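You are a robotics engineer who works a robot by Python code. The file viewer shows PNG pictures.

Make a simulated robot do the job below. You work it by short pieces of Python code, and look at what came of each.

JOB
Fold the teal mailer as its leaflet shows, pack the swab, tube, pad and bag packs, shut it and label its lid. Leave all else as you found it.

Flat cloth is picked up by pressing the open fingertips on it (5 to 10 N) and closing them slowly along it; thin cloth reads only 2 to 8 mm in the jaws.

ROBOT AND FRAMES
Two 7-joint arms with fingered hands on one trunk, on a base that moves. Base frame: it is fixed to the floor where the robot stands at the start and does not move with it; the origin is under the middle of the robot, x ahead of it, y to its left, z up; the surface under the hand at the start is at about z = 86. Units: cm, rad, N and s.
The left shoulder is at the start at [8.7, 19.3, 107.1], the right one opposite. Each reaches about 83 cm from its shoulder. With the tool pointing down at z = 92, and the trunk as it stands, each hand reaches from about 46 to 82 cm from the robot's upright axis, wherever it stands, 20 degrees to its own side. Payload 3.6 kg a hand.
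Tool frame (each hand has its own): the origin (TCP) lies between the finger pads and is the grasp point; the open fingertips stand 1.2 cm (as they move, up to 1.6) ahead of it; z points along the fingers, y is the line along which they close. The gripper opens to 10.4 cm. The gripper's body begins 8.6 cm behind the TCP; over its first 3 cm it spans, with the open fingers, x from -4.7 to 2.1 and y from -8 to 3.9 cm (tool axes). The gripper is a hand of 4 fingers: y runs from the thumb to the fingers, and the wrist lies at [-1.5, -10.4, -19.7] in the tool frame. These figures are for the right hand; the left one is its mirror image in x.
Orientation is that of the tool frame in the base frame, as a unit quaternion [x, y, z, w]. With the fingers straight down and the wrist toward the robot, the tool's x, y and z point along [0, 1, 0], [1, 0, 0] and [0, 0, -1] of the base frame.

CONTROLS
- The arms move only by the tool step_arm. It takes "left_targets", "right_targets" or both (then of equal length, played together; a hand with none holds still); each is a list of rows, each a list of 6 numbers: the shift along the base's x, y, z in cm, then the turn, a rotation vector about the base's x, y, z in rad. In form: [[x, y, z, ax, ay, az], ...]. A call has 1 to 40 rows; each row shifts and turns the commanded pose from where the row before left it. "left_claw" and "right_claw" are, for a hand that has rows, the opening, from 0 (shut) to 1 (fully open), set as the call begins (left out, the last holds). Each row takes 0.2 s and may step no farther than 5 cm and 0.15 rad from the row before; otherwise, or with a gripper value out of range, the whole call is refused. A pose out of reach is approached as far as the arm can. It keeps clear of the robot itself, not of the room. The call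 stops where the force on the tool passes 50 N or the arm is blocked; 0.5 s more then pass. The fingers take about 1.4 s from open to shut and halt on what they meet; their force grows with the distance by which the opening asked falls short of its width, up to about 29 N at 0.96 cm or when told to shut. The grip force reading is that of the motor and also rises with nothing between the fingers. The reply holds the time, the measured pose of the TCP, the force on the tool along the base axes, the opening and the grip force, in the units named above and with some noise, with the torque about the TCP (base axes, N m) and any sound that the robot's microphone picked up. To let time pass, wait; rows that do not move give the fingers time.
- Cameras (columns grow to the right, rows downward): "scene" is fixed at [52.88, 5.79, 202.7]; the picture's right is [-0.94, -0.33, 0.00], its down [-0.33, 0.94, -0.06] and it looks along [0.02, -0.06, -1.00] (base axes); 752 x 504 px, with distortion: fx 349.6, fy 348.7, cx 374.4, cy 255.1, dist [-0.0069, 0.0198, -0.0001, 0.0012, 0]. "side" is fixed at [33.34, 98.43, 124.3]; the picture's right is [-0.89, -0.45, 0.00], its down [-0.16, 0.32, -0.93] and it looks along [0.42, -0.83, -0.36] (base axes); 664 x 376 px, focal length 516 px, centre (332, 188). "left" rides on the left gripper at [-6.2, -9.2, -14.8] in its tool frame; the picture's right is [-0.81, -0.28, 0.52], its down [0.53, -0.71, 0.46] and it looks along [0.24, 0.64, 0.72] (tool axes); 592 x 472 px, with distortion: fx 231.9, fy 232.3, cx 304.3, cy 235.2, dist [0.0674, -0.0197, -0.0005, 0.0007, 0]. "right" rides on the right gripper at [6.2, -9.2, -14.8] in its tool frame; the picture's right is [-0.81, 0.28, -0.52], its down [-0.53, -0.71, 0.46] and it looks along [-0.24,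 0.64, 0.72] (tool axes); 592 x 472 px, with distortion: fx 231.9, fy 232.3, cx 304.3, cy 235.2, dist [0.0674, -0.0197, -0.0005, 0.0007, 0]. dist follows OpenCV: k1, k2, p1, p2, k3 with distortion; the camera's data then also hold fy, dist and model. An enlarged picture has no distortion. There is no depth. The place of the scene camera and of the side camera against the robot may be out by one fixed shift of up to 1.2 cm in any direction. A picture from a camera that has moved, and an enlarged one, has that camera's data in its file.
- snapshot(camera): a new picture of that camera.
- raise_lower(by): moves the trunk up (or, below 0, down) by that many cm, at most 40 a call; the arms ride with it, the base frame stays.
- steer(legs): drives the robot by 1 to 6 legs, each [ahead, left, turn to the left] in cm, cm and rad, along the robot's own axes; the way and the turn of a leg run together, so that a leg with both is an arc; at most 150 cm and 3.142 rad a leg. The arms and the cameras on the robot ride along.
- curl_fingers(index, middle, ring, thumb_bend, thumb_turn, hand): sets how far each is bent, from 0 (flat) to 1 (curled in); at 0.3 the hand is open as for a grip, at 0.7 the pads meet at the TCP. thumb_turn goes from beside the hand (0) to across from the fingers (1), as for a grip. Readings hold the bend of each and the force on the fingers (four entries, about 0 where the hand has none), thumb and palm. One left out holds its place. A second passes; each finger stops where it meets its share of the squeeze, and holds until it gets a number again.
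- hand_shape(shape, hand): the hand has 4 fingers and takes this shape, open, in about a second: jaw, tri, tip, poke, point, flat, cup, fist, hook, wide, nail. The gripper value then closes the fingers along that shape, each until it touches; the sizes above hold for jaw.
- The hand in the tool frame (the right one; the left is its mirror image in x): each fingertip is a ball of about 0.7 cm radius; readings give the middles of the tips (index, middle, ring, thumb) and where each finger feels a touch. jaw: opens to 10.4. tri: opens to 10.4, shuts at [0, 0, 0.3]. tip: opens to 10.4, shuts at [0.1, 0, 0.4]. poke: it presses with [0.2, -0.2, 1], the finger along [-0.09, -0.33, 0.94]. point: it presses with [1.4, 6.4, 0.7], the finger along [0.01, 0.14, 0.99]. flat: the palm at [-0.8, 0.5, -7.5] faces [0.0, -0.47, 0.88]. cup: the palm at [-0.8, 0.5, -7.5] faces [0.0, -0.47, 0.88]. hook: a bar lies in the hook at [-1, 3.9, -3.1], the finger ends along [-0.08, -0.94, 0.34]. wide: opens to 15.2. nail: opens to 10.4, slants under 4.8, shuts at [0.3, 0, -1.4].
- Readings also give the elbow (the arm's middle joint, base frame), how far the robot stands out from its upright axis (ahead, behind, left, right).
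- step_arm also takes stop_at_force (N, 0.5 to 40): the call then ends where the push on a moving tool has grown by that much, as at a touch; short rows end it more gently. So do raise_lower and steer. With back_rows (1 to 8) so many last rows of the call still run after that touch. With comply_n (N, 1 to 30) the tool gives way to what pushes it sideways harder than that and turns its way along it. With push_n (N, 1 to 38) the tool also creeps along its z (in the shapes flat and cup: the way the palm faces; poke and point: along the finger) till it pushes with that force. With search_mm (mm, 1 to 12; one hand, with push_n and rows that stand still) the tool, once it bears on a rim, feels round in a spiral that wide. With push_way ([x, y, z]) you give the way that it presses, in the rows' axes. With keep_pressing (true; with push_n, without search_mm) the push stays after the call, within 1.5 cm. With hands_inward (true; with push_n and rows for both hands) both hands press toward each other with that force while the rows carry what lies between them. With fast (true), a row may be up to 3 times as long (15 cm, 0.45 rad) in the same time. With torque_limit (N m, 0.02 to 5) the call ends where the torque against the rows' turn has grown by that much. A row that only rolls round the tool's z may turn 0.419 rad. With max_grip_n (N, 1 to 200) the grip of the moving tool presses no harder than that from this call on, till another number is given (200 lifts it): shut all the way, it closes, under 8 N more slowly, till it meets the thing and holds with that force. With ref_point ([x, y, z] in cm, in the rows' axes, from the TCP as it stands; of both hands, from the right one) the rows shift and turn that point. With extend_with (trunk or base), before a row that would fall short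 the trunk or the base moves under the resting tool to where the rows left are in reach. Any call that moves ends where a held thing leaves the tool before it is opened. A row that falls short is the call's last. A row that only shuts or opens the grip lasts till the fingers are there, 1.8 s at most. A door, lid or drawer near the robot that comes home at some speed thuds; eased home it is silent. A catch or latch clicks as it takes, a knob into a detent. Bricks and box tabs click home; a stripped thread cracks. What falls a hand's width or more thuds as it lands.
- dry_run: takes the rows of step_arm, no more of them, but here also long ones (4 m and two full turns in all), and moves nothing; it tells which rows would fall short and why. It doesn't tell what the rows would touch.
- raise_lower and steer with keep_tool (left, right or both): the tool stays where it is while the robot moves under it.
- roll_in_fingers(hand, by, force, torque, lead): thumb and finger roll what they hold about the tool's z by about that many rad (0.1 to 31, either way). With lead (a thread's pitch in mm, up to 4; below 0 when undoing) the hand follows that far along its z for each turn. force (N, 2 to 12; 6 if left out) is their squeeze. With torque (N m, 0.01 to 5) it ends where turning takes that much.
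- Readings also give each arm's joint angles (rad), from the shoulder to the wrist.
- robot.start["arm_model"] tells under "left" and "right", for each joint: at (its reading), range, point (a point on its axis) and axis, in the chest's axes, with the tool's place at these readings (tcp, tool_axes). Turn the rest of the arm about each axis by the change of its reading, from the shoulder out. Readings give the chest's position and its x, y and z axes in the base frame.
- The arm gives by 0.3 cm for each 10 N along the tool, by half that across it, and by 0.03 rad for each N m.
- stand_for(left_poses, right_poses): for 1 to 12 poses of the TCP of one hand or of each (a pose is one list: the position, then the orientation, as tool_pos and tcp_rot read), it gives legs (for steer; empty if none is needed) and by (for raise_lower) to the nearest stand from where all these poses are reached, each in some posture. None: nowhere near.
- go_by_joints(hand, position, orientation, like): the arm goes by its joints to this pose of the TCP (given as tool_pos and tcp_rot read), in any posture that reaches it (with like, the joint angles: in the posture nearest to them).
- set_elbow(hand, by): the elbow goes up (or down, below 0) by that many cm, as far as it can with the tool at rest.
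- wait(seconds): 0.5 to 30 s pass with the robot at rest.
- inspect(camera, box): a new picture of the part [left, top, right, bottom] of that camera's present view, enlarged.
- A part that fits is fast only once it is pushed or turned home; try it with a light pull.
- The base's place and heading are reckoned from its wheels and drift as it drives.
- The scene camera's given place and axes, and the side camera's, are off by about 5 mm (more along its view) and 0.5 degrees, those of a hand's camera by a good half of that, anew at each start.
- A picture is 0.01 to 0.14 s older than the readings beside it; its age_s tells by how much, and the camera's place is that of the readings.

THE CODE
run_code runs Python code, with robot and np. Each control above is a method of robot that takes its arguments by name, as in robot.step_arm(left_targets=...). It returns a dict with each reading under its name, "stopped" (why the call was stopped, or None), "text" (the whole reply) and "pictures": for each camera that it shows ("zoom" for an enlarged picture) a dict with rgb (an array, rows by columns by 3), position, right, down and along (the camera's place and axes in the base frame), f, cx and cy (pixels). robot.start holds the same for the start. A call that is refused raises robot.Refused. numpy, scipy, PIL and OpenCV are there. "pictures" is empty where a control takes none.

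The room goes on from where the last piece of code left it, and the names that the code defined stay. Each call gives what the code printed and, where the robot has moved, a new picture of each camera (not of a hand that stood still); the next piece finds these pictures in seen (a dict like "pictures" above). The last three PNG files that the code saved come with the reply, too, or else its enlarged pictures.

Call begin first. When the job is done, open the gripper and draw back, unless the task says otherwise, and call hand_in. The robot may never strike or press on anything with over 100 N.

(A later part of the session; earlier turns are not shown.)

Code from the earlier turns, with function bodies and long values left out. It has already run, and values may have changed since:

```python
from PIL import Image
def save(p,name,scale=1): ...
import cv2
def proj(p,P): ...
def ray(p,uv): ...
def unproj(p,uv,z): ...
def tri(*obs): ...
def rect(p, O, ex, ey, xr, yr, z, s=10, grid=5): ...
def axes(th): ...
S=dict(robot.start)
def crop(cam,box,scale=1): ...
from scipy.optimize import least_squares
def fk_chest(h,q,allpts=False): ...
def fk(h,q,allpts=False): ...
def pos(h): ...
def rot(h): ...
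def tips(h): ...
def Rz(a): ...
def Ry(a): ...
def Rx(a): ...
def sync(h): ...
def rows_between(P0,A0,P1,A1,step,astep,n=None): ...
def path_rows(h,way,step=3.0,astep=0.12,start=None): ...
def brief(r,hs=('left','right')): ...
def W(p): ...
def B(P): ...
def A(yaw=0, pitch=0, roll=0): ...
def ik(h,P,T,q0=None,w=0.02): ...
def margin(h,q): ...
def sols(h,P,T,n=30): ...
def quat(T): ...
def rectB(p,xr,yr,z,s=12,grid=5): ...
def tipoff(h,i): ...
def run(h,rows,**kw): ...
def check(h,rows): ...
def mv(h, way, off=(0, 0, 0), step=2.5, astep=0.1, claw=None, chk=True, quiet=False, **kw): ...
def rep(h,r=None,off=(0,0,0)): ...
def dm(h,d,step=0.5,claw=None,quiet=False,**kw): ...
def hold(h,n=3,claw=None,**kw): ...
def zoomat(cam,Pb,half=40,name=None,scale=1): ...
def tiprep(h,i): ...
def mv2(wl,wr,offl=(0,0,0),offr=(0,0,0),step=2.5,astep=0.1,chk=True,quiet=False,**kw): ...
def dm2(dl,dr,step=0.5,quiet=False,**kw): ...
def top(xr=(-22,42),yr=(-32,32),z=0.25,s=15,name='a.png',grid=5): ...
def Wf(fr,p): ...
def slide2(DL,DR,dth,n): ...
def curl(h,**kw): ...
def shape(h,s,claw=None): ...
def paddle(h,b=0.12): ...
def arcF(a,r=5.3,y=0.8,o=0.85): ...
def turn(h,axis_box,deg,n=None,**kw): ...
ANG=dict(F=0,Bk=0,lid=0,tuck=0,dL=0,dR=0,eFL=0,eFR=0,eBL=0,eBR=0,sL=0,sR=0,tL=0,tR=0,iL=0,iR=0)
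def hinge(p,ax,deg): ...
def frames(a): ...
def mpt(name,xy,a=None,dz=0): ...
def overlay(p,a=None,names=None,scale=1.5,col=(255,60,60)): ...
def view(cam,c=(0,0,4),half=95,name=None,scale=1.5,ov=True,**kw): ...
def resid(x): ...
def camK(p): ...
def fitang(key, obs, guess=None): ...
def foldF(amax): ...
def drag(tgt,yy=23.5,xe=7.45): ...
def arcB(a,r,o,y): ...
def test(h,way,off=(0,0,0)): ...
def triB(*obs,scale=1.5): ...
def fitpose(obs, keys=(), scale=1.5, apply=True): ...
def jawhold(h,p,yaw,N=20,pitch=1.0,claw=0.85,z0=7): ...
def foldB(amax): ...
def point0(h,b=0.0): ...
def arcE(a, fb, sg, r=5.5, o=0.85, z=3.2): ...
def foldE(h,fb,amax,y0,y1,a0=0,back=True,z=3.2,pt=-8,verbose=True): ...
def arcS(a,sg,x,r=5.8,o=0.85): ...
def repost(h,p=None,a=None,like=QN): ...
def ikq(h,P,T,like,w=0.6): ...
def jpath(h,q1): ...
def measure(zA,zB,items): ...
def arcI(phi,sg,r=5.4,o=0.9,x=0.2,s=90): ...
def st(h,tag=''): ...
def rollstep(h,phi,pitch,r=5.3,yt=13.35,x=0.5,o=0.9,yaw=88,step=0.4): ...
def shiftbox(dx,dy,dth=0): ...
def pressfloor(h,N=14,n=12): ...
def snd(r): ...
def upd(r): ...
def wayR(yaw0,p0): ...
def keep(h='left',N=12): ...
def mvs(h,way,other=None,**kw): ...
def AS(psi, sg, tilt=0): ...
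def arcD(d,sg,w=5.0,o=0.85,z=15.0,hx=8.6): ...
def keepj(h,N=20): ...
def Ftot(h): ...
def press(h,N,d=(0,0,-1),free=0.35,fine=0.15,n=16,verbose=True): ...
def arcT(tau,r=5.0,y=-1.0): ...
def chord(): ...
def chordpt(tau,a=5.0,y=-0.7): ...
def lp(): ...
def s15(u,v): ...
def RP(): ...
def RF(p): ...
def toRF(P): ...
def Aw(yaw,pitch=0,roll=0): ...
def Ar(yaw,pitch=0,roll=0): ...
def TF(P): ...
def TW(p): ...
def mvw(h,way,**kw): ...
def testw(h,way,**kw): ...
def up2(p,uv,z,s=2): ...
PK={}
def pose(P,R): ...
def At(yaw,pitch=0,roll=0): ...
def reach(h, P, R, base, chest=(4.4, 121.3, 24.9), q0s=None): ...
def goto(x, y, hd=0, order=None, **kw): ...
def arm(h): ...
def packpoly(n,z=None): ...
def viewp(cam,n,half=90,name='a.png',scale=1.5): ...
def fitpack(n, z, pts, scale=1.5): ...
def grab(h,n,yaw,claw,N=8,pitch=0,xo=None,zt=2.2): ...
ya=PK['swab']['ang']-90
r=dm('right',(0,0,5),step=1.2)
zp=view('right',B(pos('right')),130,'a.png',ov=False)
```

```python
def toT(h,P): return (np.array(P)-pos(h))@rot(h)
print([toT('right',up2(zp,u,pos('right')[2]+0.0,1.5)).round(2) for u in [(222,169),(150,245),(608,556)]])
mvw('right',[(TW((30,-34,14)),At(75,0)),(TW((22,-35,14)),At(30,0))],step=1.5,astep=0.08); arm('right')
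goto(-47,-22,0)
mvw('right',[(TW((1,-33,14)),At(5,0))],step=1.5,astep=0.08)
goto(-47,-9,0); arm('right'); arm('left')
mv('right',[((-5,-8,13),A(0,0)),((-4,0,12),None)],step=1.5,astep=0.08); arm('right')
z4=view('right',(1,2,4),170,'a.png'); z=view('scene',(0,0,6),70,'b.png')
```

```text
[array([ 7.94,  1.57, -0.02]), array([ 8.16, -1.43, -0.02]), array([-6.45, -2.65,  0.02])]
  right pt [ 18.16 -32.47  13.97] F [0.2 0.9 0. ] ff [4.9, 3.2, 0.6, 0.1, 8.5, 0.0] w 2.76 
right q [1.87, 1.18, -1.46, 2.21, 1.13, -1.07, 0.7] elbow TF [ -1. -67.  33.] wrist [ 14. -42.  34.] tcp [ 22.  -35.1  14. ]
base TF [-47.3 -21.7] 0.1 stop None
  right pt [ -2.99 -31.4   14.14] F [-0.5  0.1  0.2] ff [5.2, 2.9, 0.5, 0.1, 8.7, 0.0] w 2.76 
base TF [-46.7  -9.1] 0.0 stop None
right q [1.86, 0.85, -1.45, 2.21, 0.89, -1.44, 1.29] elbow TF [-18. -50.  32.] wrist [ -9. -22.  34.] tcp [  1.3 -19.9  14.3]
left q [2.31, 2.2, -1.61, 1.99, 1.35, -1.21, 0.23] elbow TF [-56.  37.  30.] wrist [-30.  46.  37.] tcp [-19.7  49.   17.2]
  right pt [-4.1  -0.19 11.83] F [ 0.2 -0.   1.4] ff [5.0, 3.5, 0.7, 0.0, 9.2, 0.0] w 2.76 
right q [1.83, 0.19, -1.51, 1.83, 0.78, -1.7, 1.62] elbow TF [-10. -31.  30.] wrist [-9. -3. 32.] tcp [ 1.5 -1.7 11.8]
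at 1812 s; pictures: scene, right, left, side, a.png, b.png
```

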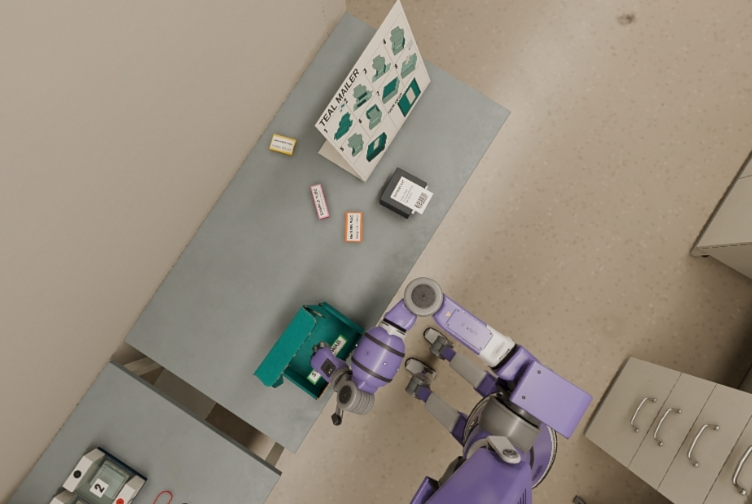

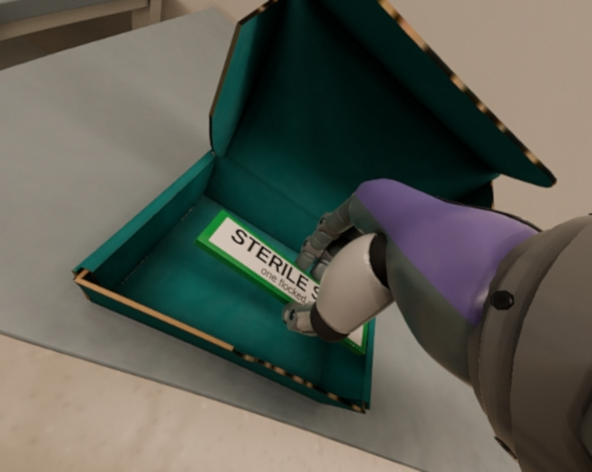

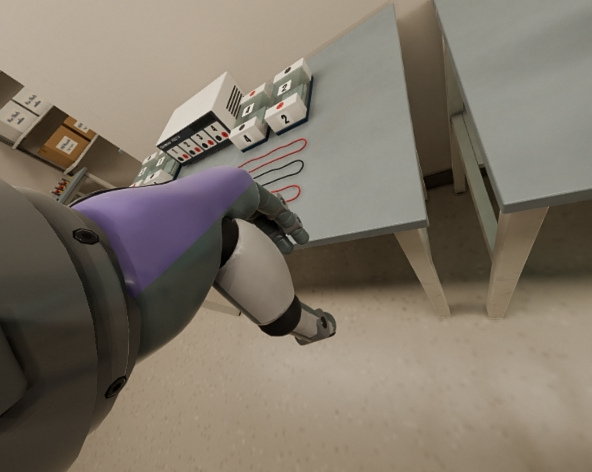

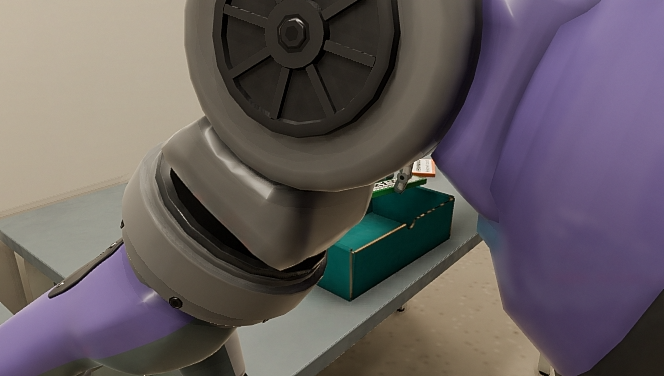

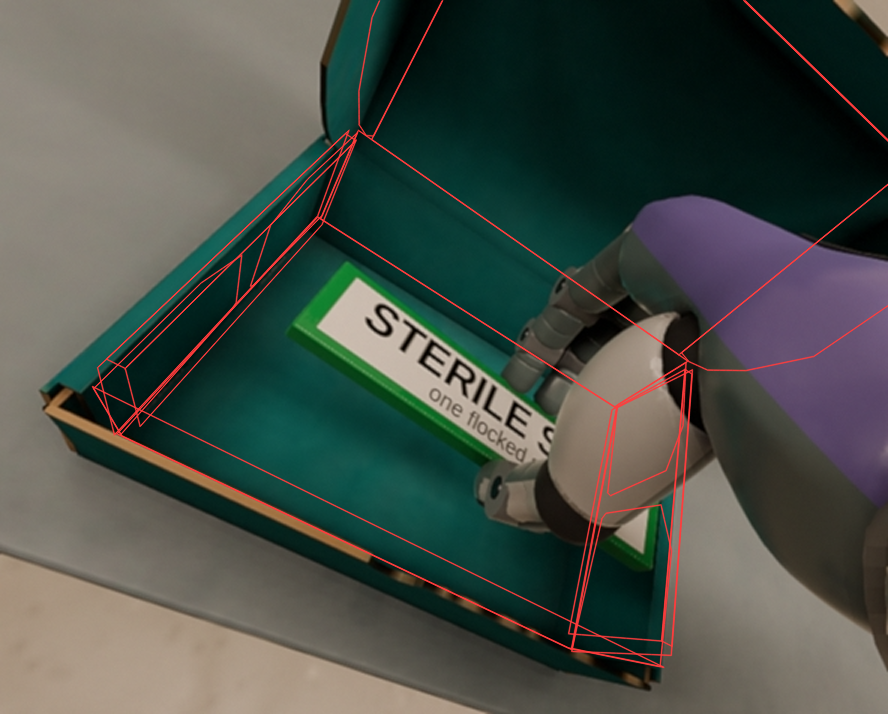

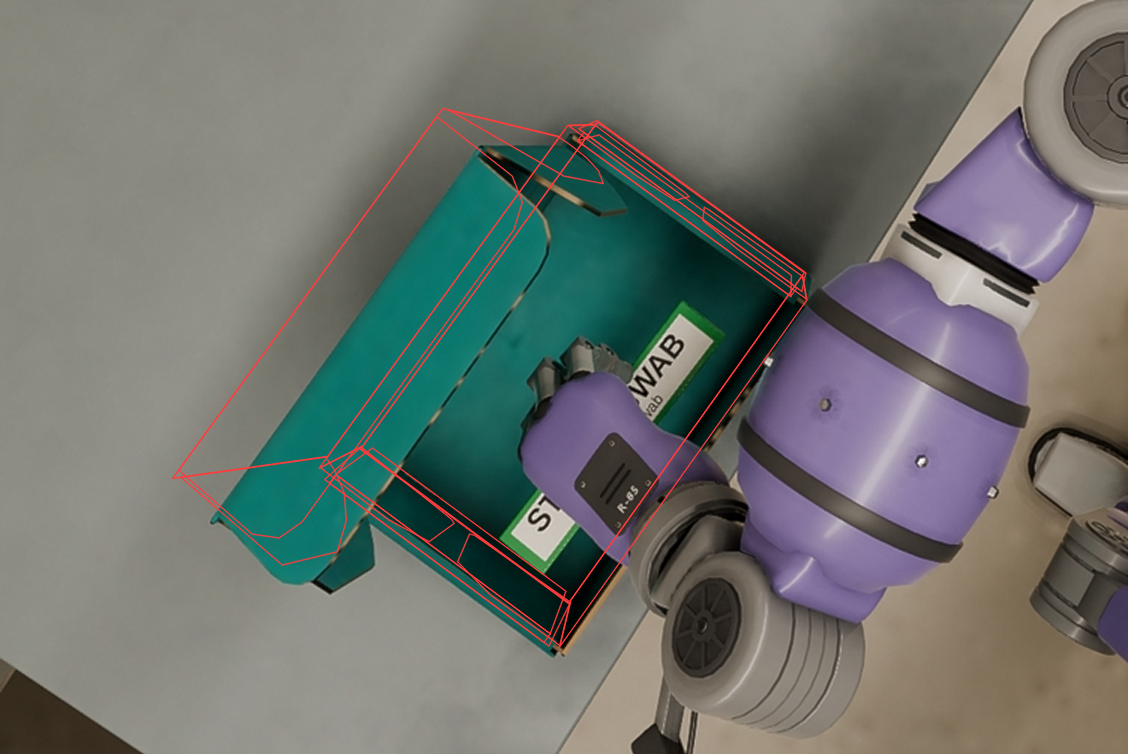

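```python
ANG.update({'Bk':88,'lid':-3,'tuck':70,'F':88})
fitpose([(z4,'F',(-15.12,12),(52,402)),(z4,'F',(-15.12,-12),(648,680)),(z4,'floor',(7.75,11.5),(318,237)),(z4,'sL',(7.95,19.6),(322,137)),(z4,'sL',(-7.95,19.6),(42,392)),(z4,'lid',(15.07,11.2),(343,150))],keys=('F','Bk'))
oS=(0.6,-0.5,0)
mv('right',[((-2,0,9.5),A(4.5,0)),((0,0,6),None),((1.6,0,3),None)],off=oS,step=0.8,stop_at_force=3)
z4=view('right',(1,2,4),170,'a.png'); z=view('scene',(0,0,6),70,'b.png',ov=False)
```

```text
shift [-1.3   0.52  0.13] {'F': np.float64(89.2), 'Bk': np.float64(89.4)} res [  0.  -3.   5.   4. -11.  -5.   4.  -1.   1.   1.   1.   1.]
in table frame [ 4.36 -1.15  0.  ] -2.98
  right pt [1.74 0.12 2.81] F [-0.2 -0.4  0.4] ff [5.1, 3.4, 0.6, 0.0, 9.0, 0.1] w 2.73
at 1816 s; pictures: scene, right, side, a.png, b.png
```

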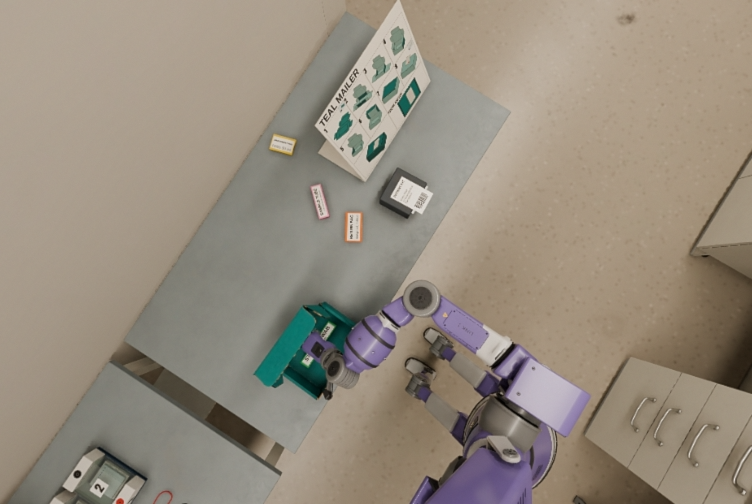

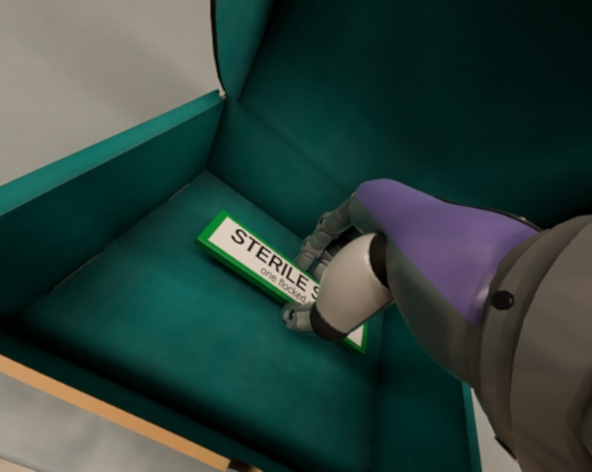

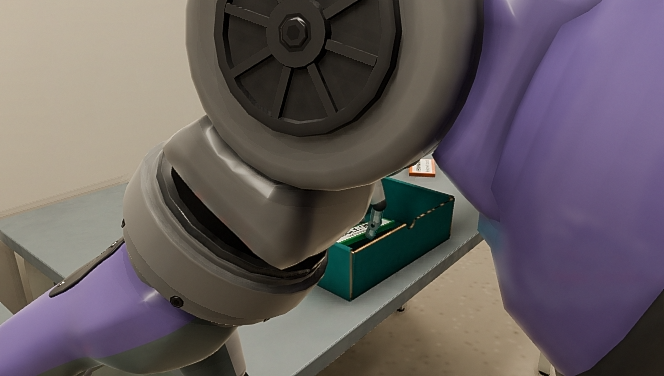

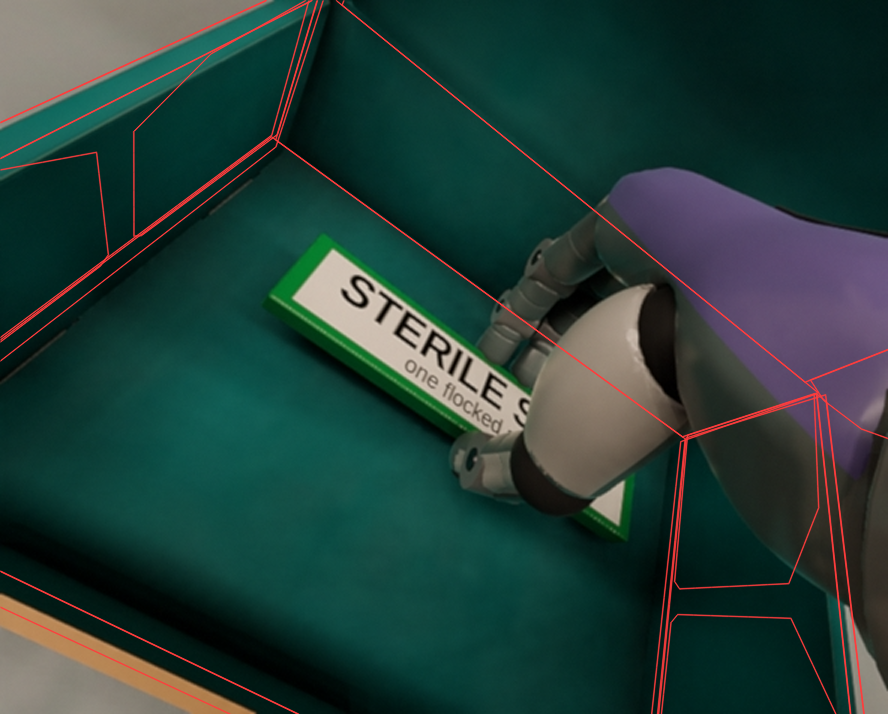

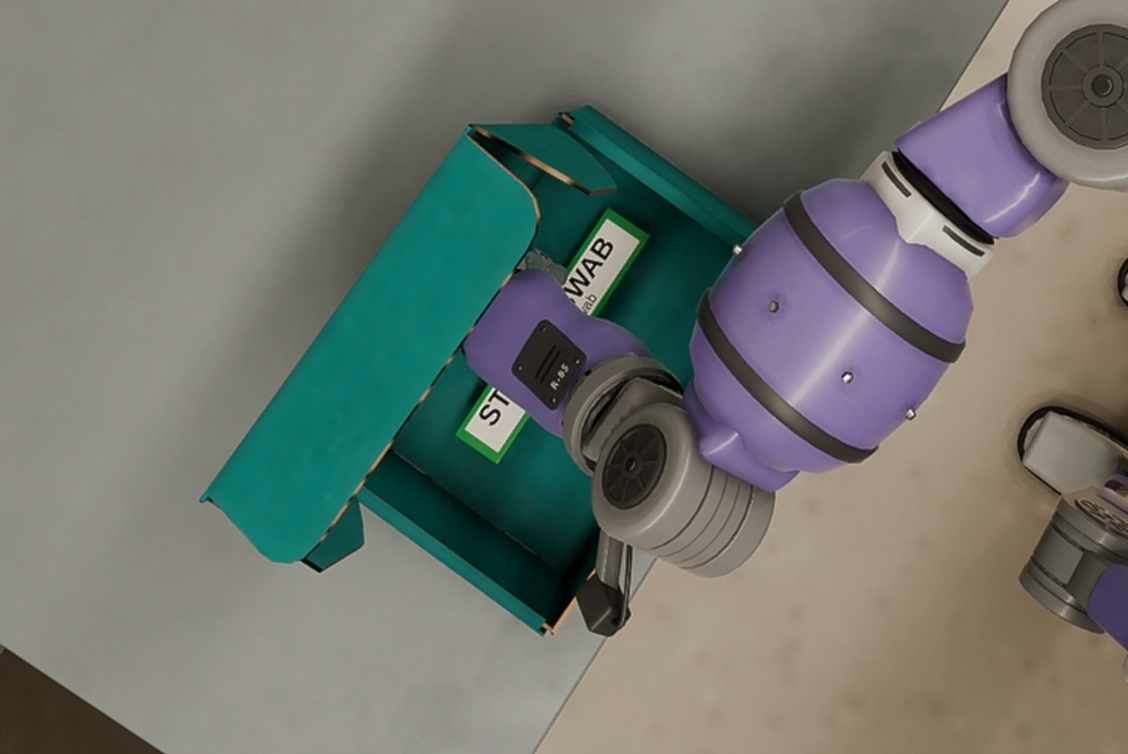

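```python
dm('right',(0.3,0,-1.0),step=0.3,quiet=True)
r=dm('right',(0,0,-0.9),step=0.12,stop_at_force=2.0)
r=hold('right',6,claw=0.4); rep('right',r)
dm('right',(0,0,2.2),step=0.5)
z4=view('right',(1,2,4),170,'a.png',ov=False)
```

```text
>> stopped in row 2 (right hand): the force on the tool changed by as much as was asked; the commanded pose now lies on the row's line, as far along as the tool got
  right pt [ 2.56 -0.43  2.24] F [-0.7 -1.   1.4] ff [5.4, 3.3, 0.0, 0.1, 7.1, 0.0] w 2.51 STOP: stopped in row 2 (right hand): the force on the tool changed by as much as was asked; the commanded pose now lies on the row's line, as far along as the tool got
  right pt [ 2.65 -0.55  2.14] F [ 0.5  0.  -0.1] ff [0.1, 0.1, 0.0, 0.1, 0.1, 0.0] w 4.11 
  right pt [ 2.65 -0.5   4.4 ] F [ 0.6 -0.8 -0.4] ff [0.0, 0.0, 0.0, 0.0, 0.0, 0.0] w 4.15
at 1822 s; pictures: scene, right, side, a.png
```

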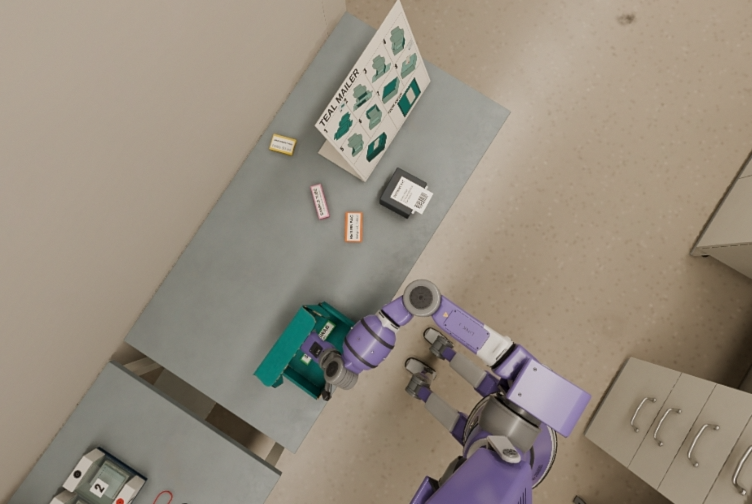

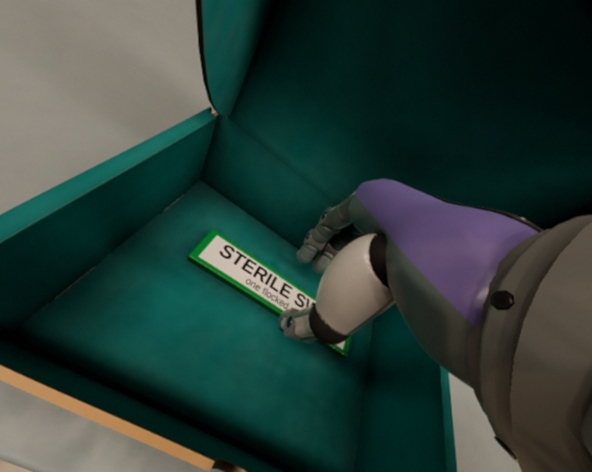

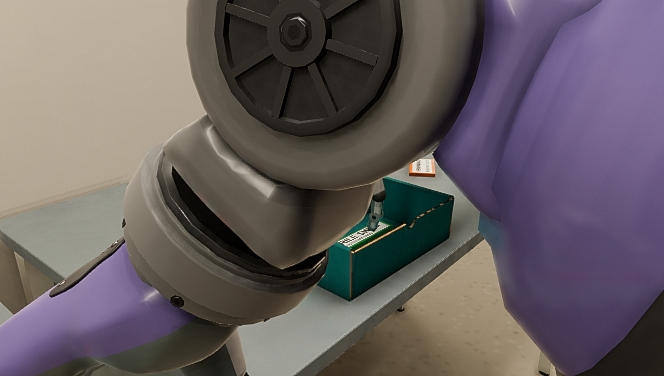

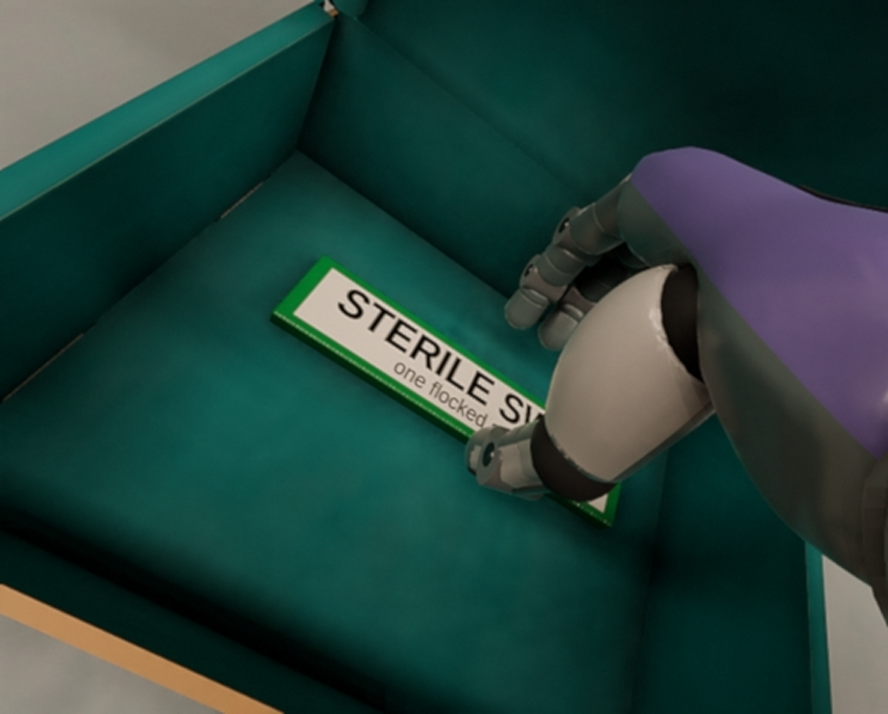

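```python
c=[B(up2(z4,u,87.35,1.5)).round(2) for u in [(324,257),(273,312),(610,519)]]; print(c, B(up2(z4,(297,151),86.25,1.5)).round(2))
hold('right',8,claw=0.03,max_grip_n=200)
xf=(c[1][0]+c[2][0])/2; yc=(c[1][1]+c[2][1])/2
print(np.round(S['right_fingertips'],1).tolist())
mv('right',[((xf-2.7,yc+1.1,3.4),A(0,8)),((xf-2.7,yc+1.1,1.7),None)],step=0.5,stop_at_force=2.5)
print(B(tips('right')).round(2))
z4=view('right',(1,2,4),170,'a.png',ov=False)
```

```text
[array([3.53, 7.5 , 1.35]), array([0.58, 7.54, 1.35]), array([ 0.88, -7.92,  1.35])] [ 7.86 11.53  0.25]
[[0.7, 1.0, 0.4], [-1.1, 0.8, 0.4], [-2.7, 0.9, -0.1], [-0.1, -1.0, 0.2]]
   >> stopped in row 14 (right hand): the force on the tool changed by as much as was asked; the commanded pose now lies on the row's line, as far along as the tool got
  right pt [-2.11  0.82  1.68] F [ 0.5 -0.4  0.8] ff [0.0, 0.0, 0.0, 0.0, 0.3, 0.0] w 0.37 STOP: stopped in row 14 (right hand): the force on the tool changed by as much as was asked; the commanded pose now lies on the row's line, as far along as the tool got
[[-1.12  1.48  1.43]
 [-1.24 -0.29  1.41]
 [-1.23 -1.89  1.88]
 [-3.06  0.76  1.32]]
at 1829 s; pictures: scene, right, side, a.png
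```

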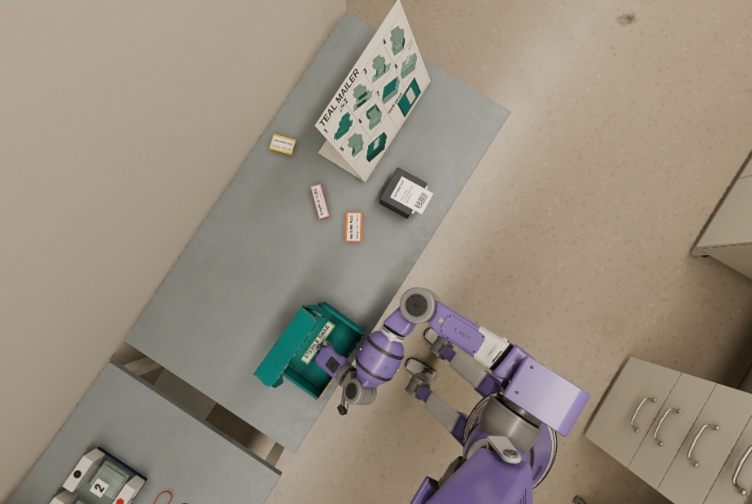

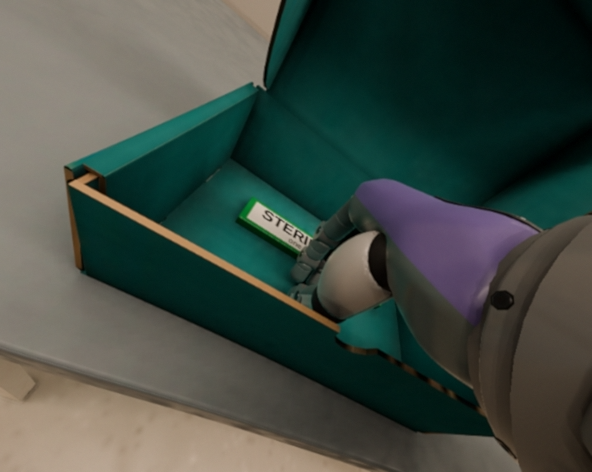

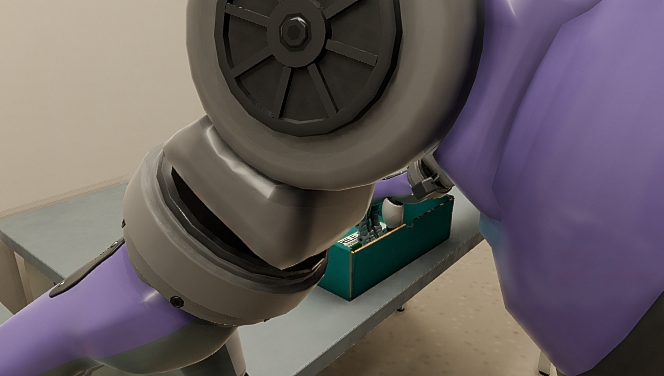

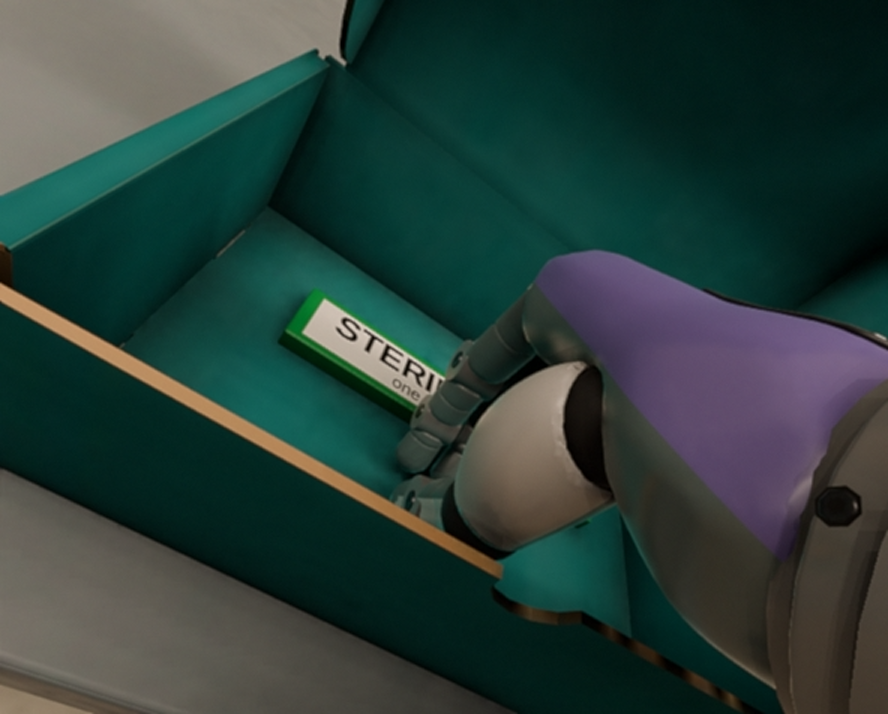

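```python
mv('right',[((-1.2,0.05,1.5),None)],step=0.3)
r=mv('right',[((2.65,0.05,1.5),None)],step=0.25)
print(B(tips('right')).round(2))
mv('right',[((1.2,0,2.2),None),((-1,-1,8),None),((-4,-2,12),A(0,0))],step=0.8)
z4=view('right',(1,2,4),170,'a.png'); z=view('scene',(0,0,6),70,'b.png',ov=False)
```

```text
right pt [-1.34  0.11  1.65] F [-1.8  2.2  5.2] ff [0.1, 0.0, 0.0, 0.0, 4.3, 0.1] w 0.28 
  right pt [2.73 0.16 1.62] F [-2.4  1.3  6.4] ff [0.1, 0.0, 0.0, 0.1, 7.1, 0.0] w 0.48 
[[ 3.72  0.83  1.37]
 [ 3.61 -0.94  1.34]
 [ 3.63 -2.54  1.81]
 [ 1.79  0.11  1.26]]
  right pt [-3.8  -1.98 11.62] F [-0.4 -0.1 -0.2] ff [0.0, 0.1, 0.0, 0.1, 0.1, 0.0] w 0.33
at 1838 s; pictures: scene, right, side, a.png, b.png
```

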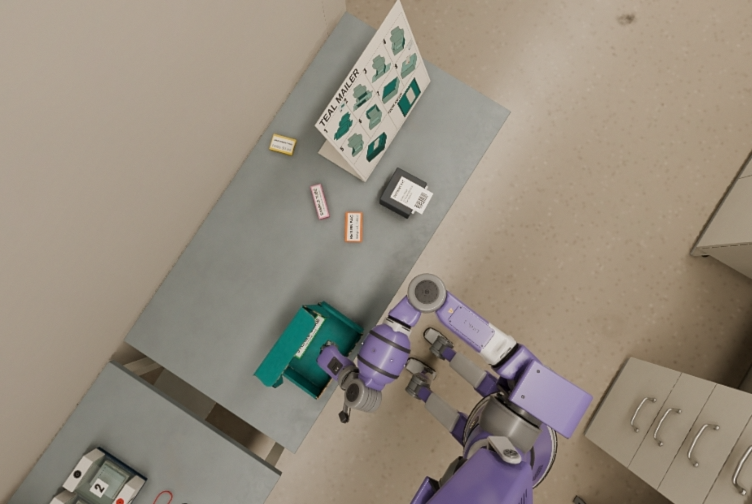

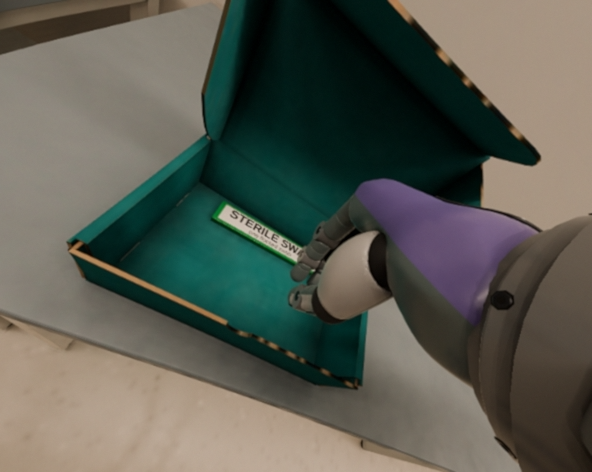

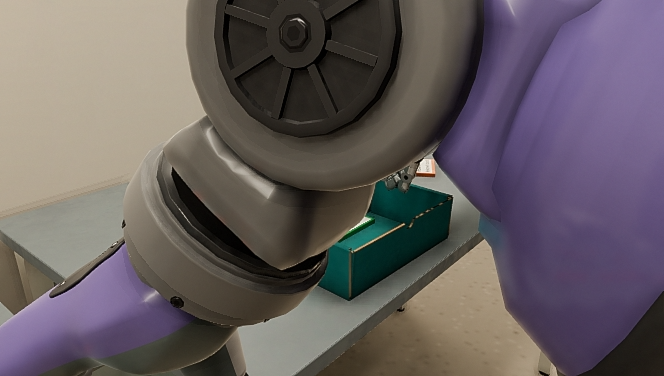

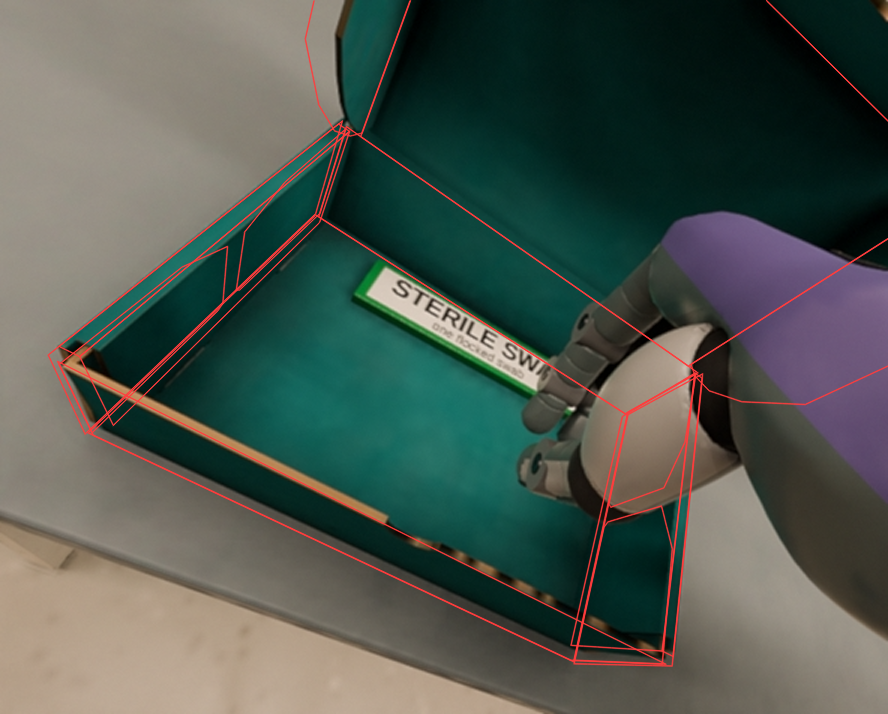

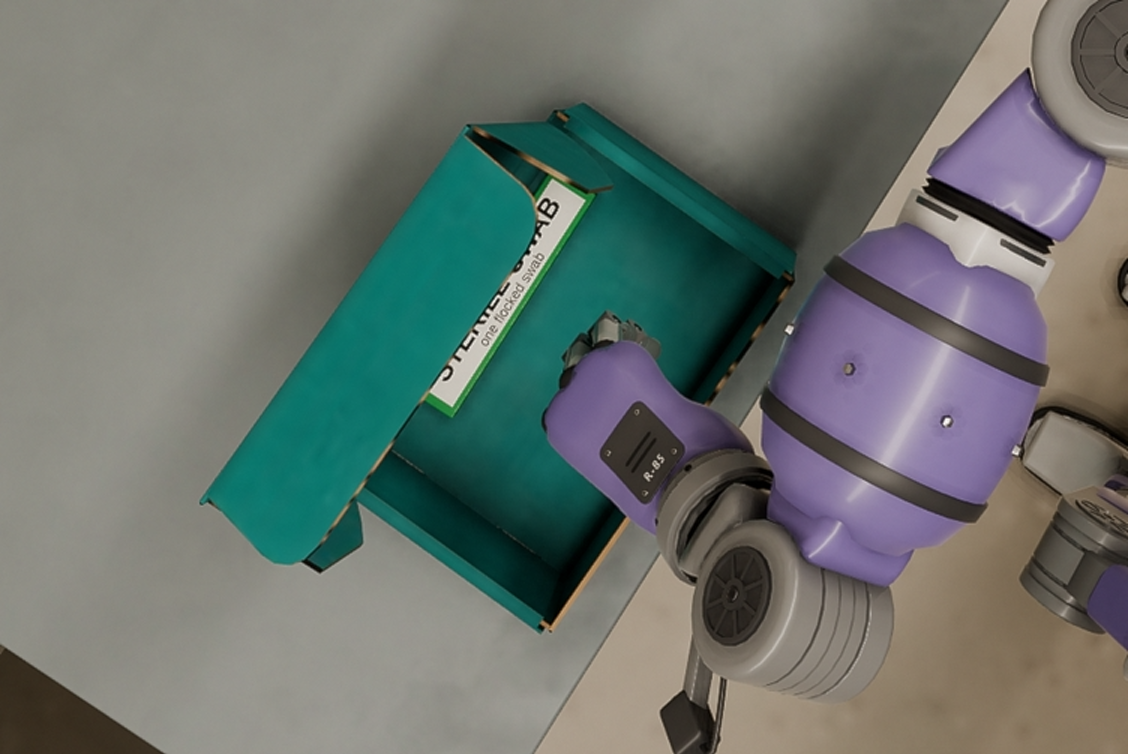

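```python
mv('right',[((-5,-10,15),A(10,0))],step=1.5,claw=0.6)
goto(-47,-22,0)
mvw('right',[(TW((4,-36,18)),At(40,0))],step=2)
goto(-31,-22,4); arm('right')
ya=PK['tube']['ang']-90
mvw('right',[(PK['tube']['c']*[1,1,0]+[0,0,86+12],Aw(ya,0))],step=1.5); arm('right')
zp=viewp('right','tube',110); z=view('scene',B(TW((28,-50,10))),70,'b.png',ov=False)
```

```text
right pt [-5.1  -9.96 15.1 ] F [0.4 0.7 0.8] ff [0.0, 0.0, 0.1, 0.0, 0.1, 0.0] w 6.1 
base TF [-47.5 -21.9] -0.0 stop None
  right pt [  1.52 -34.95  18.01] F [-0.5 -0.2 -0.2] ff [0.0, 0.0, 0.1, 0.1, 0.1, 0.0] w 6.1 
base TF [-31.3 -22.6] 4.4 stop None
right q [1.87, 0.99, -1.27, 1.97, 1.38, -1.14, 0.3] elbow TF [ -2. -64.  32.] wrist [ 14. -41.  38.] tcp [ 20.8 -32.3  18.1]
  right pt [ 29.68 -38.71  11.95] F [-0.4 -0.   0.6] ff [0.0, 0.0, 0.0, 0.1, 0.0, 0.1] w 6.1 
right q [1.75, 0.88, -1.22, 1.34, 1.61, -1.07, -0.4] elbow TF [ -0. -62.  29.] wrist [ 26. -50.  32.] tcp [ 32.  -41.3  12. ]
corners [[251.0, 332.0], [310.0, 240.0], [593.0, 397.0], [565.0, 493.0]]
at 1849 s; pictures: scene, right, left, side, a.png, b.png
```

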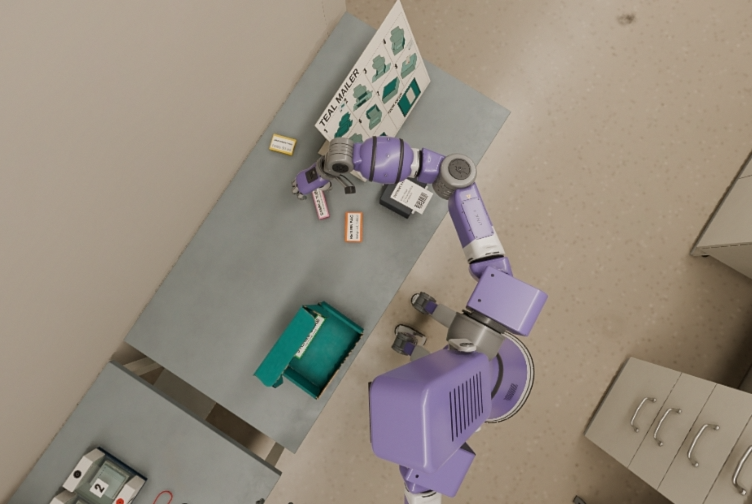

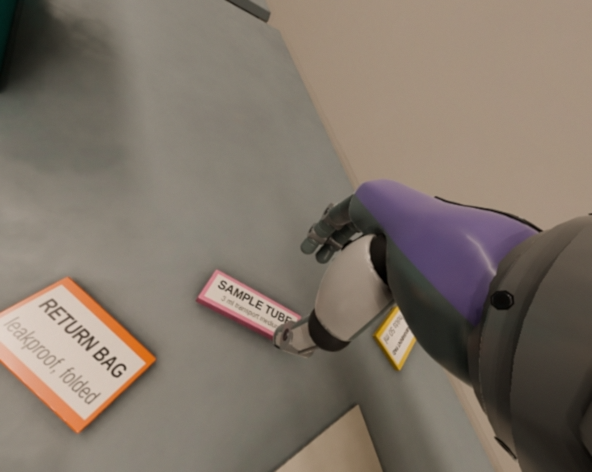

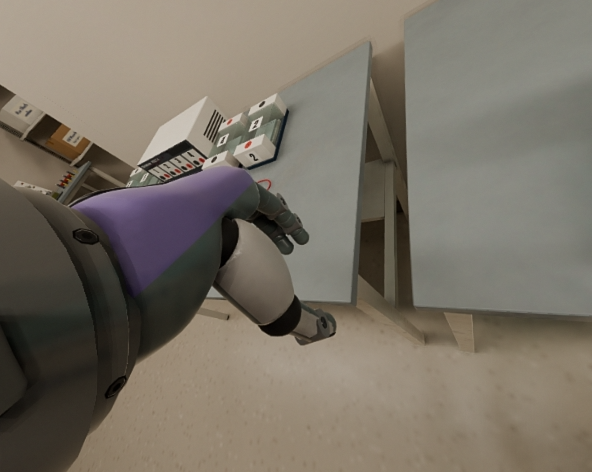

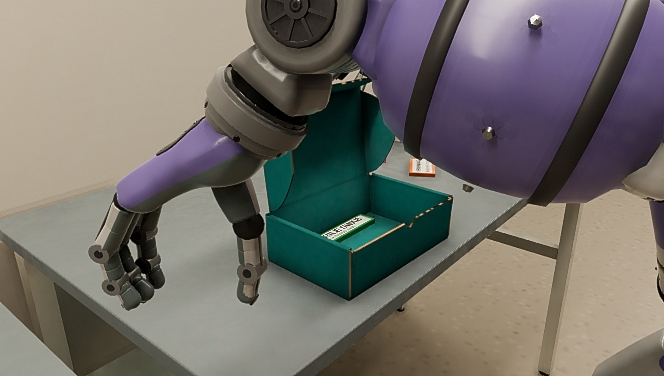

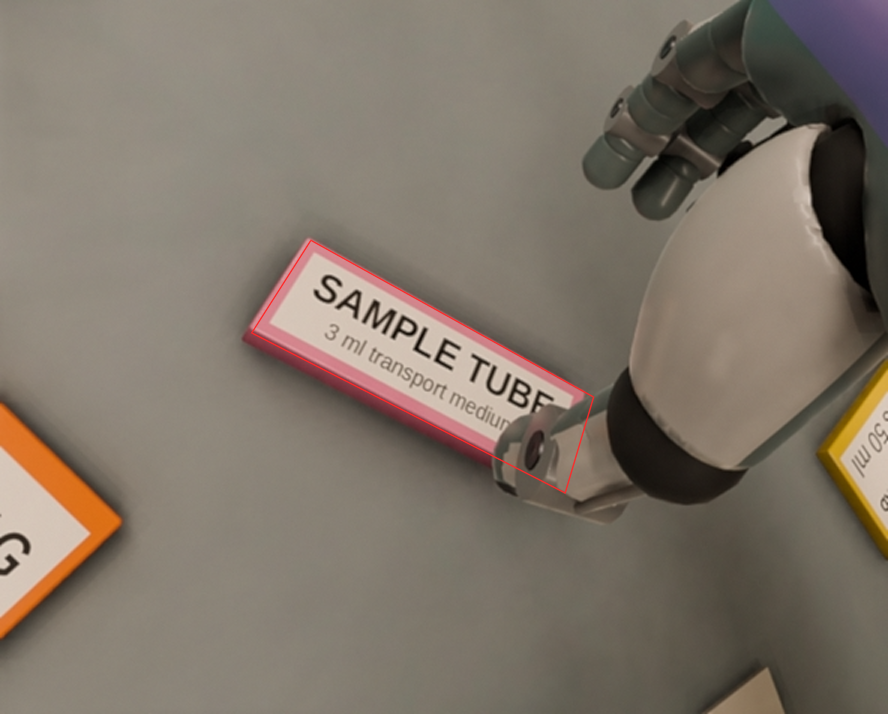

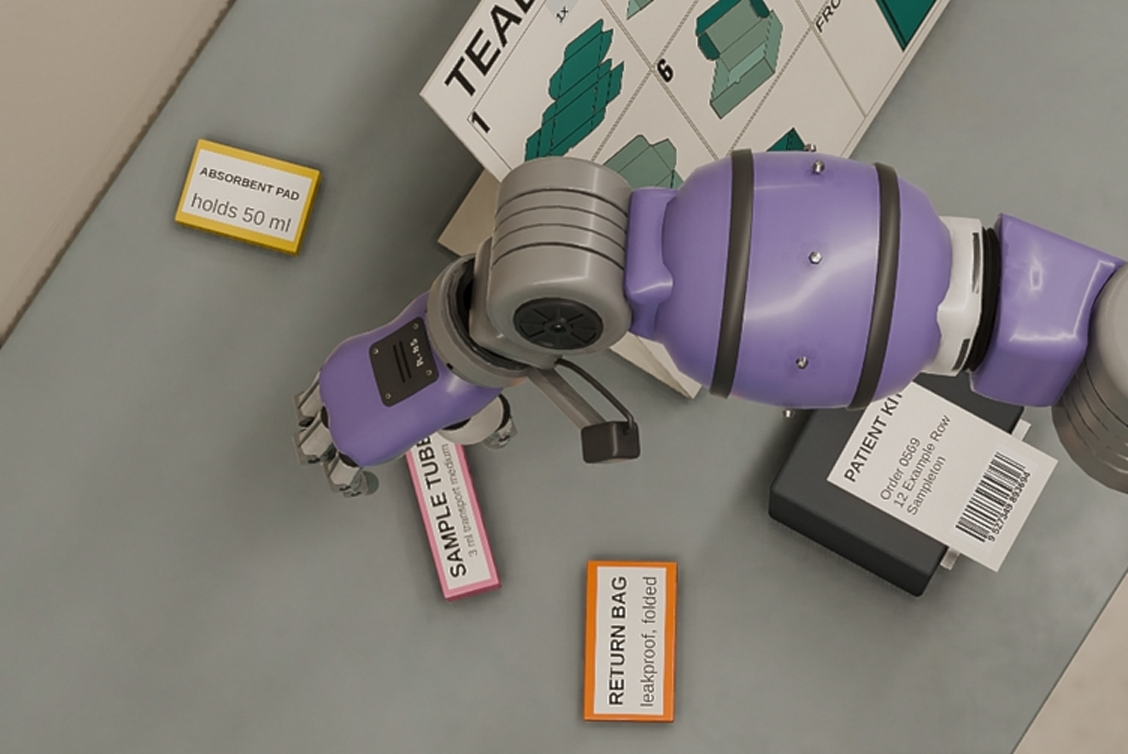

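```python
R=Aw(ya,0); c=PK['tube']['c']*[1,1,0]+[0,0,86]
mvw('right',[(c+[0,0,4.5],R)],off=(-0.3,0,0),step=0.8); arm('right')
z=view('scene',B(TW((28,-50,10))),70,'b.png',ov=False)
mvw('right',[(c+[0,0,1.55],R)],off=(-0.3,0,0),step=0.4); print((tips('right')[:,2]-86).round(2))
r=hold('right',8,claw=0.0,max_grip_n=10); rep('right',r); print(np.round(S['right_fingertips'],1).tolist())
r=dm('right',(0,0,3),step=0.6); r=dm('right',(-3,2,7),step=1.2)
zp=view('right',B(pos('right')),130,'a.png',ov=False)
```

```text
right pt [ 29.38 -38.58   4.5 ] F [-0.3 -0.1  0. ] ff [0.0, 0.1, 0.0, 0.0, 0.1, 0.0] w 6.1 
right q [1.62, 0.86, -1.26, 1.31, 1.6, -0.92, -0.46] elbow TF [ -1. -61.  26.] wrist [ 26. -50.  24.] tcp [ 31.5 -41.    4.5]
  right pt [ 29.67 -38.61   1.43] F [-0.2  0.8 -0.1] ff [0.0, 0.0, 0.0, 0.0, 0.0, 0.0] w 6.1 
[0.95 0.97 1.46 1.11]
  right pt [ 29.44 -38.44   1.46] F [-0.2 -0.2  0.7] ff [5.3, 2.8, 1.6, 0.1, 9.5, 0.0] w 2.88 
[[0.7, 2.0, 0.4], [-1.1, 2.0, 0.4], [-2.8, 2.0, -0.0], [0.1, -2.5, 0.2]]
  right pt [ 29.48 -38.41   4.6 ] F [0.1 0.1 0.3] ff [4.9, 2.9, 2.1, 0.0, 9.8, 0.0] w 2.78 
  right pt [ 26.51 -36.55  11.56] F [-0.2  0.4  0.1] ff [5.1, 2.5, 2.3, 0.1, 9.9, 0.0] w 2.9
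at 1859 s; pictures: scene, right, side, b.png, a.png
```

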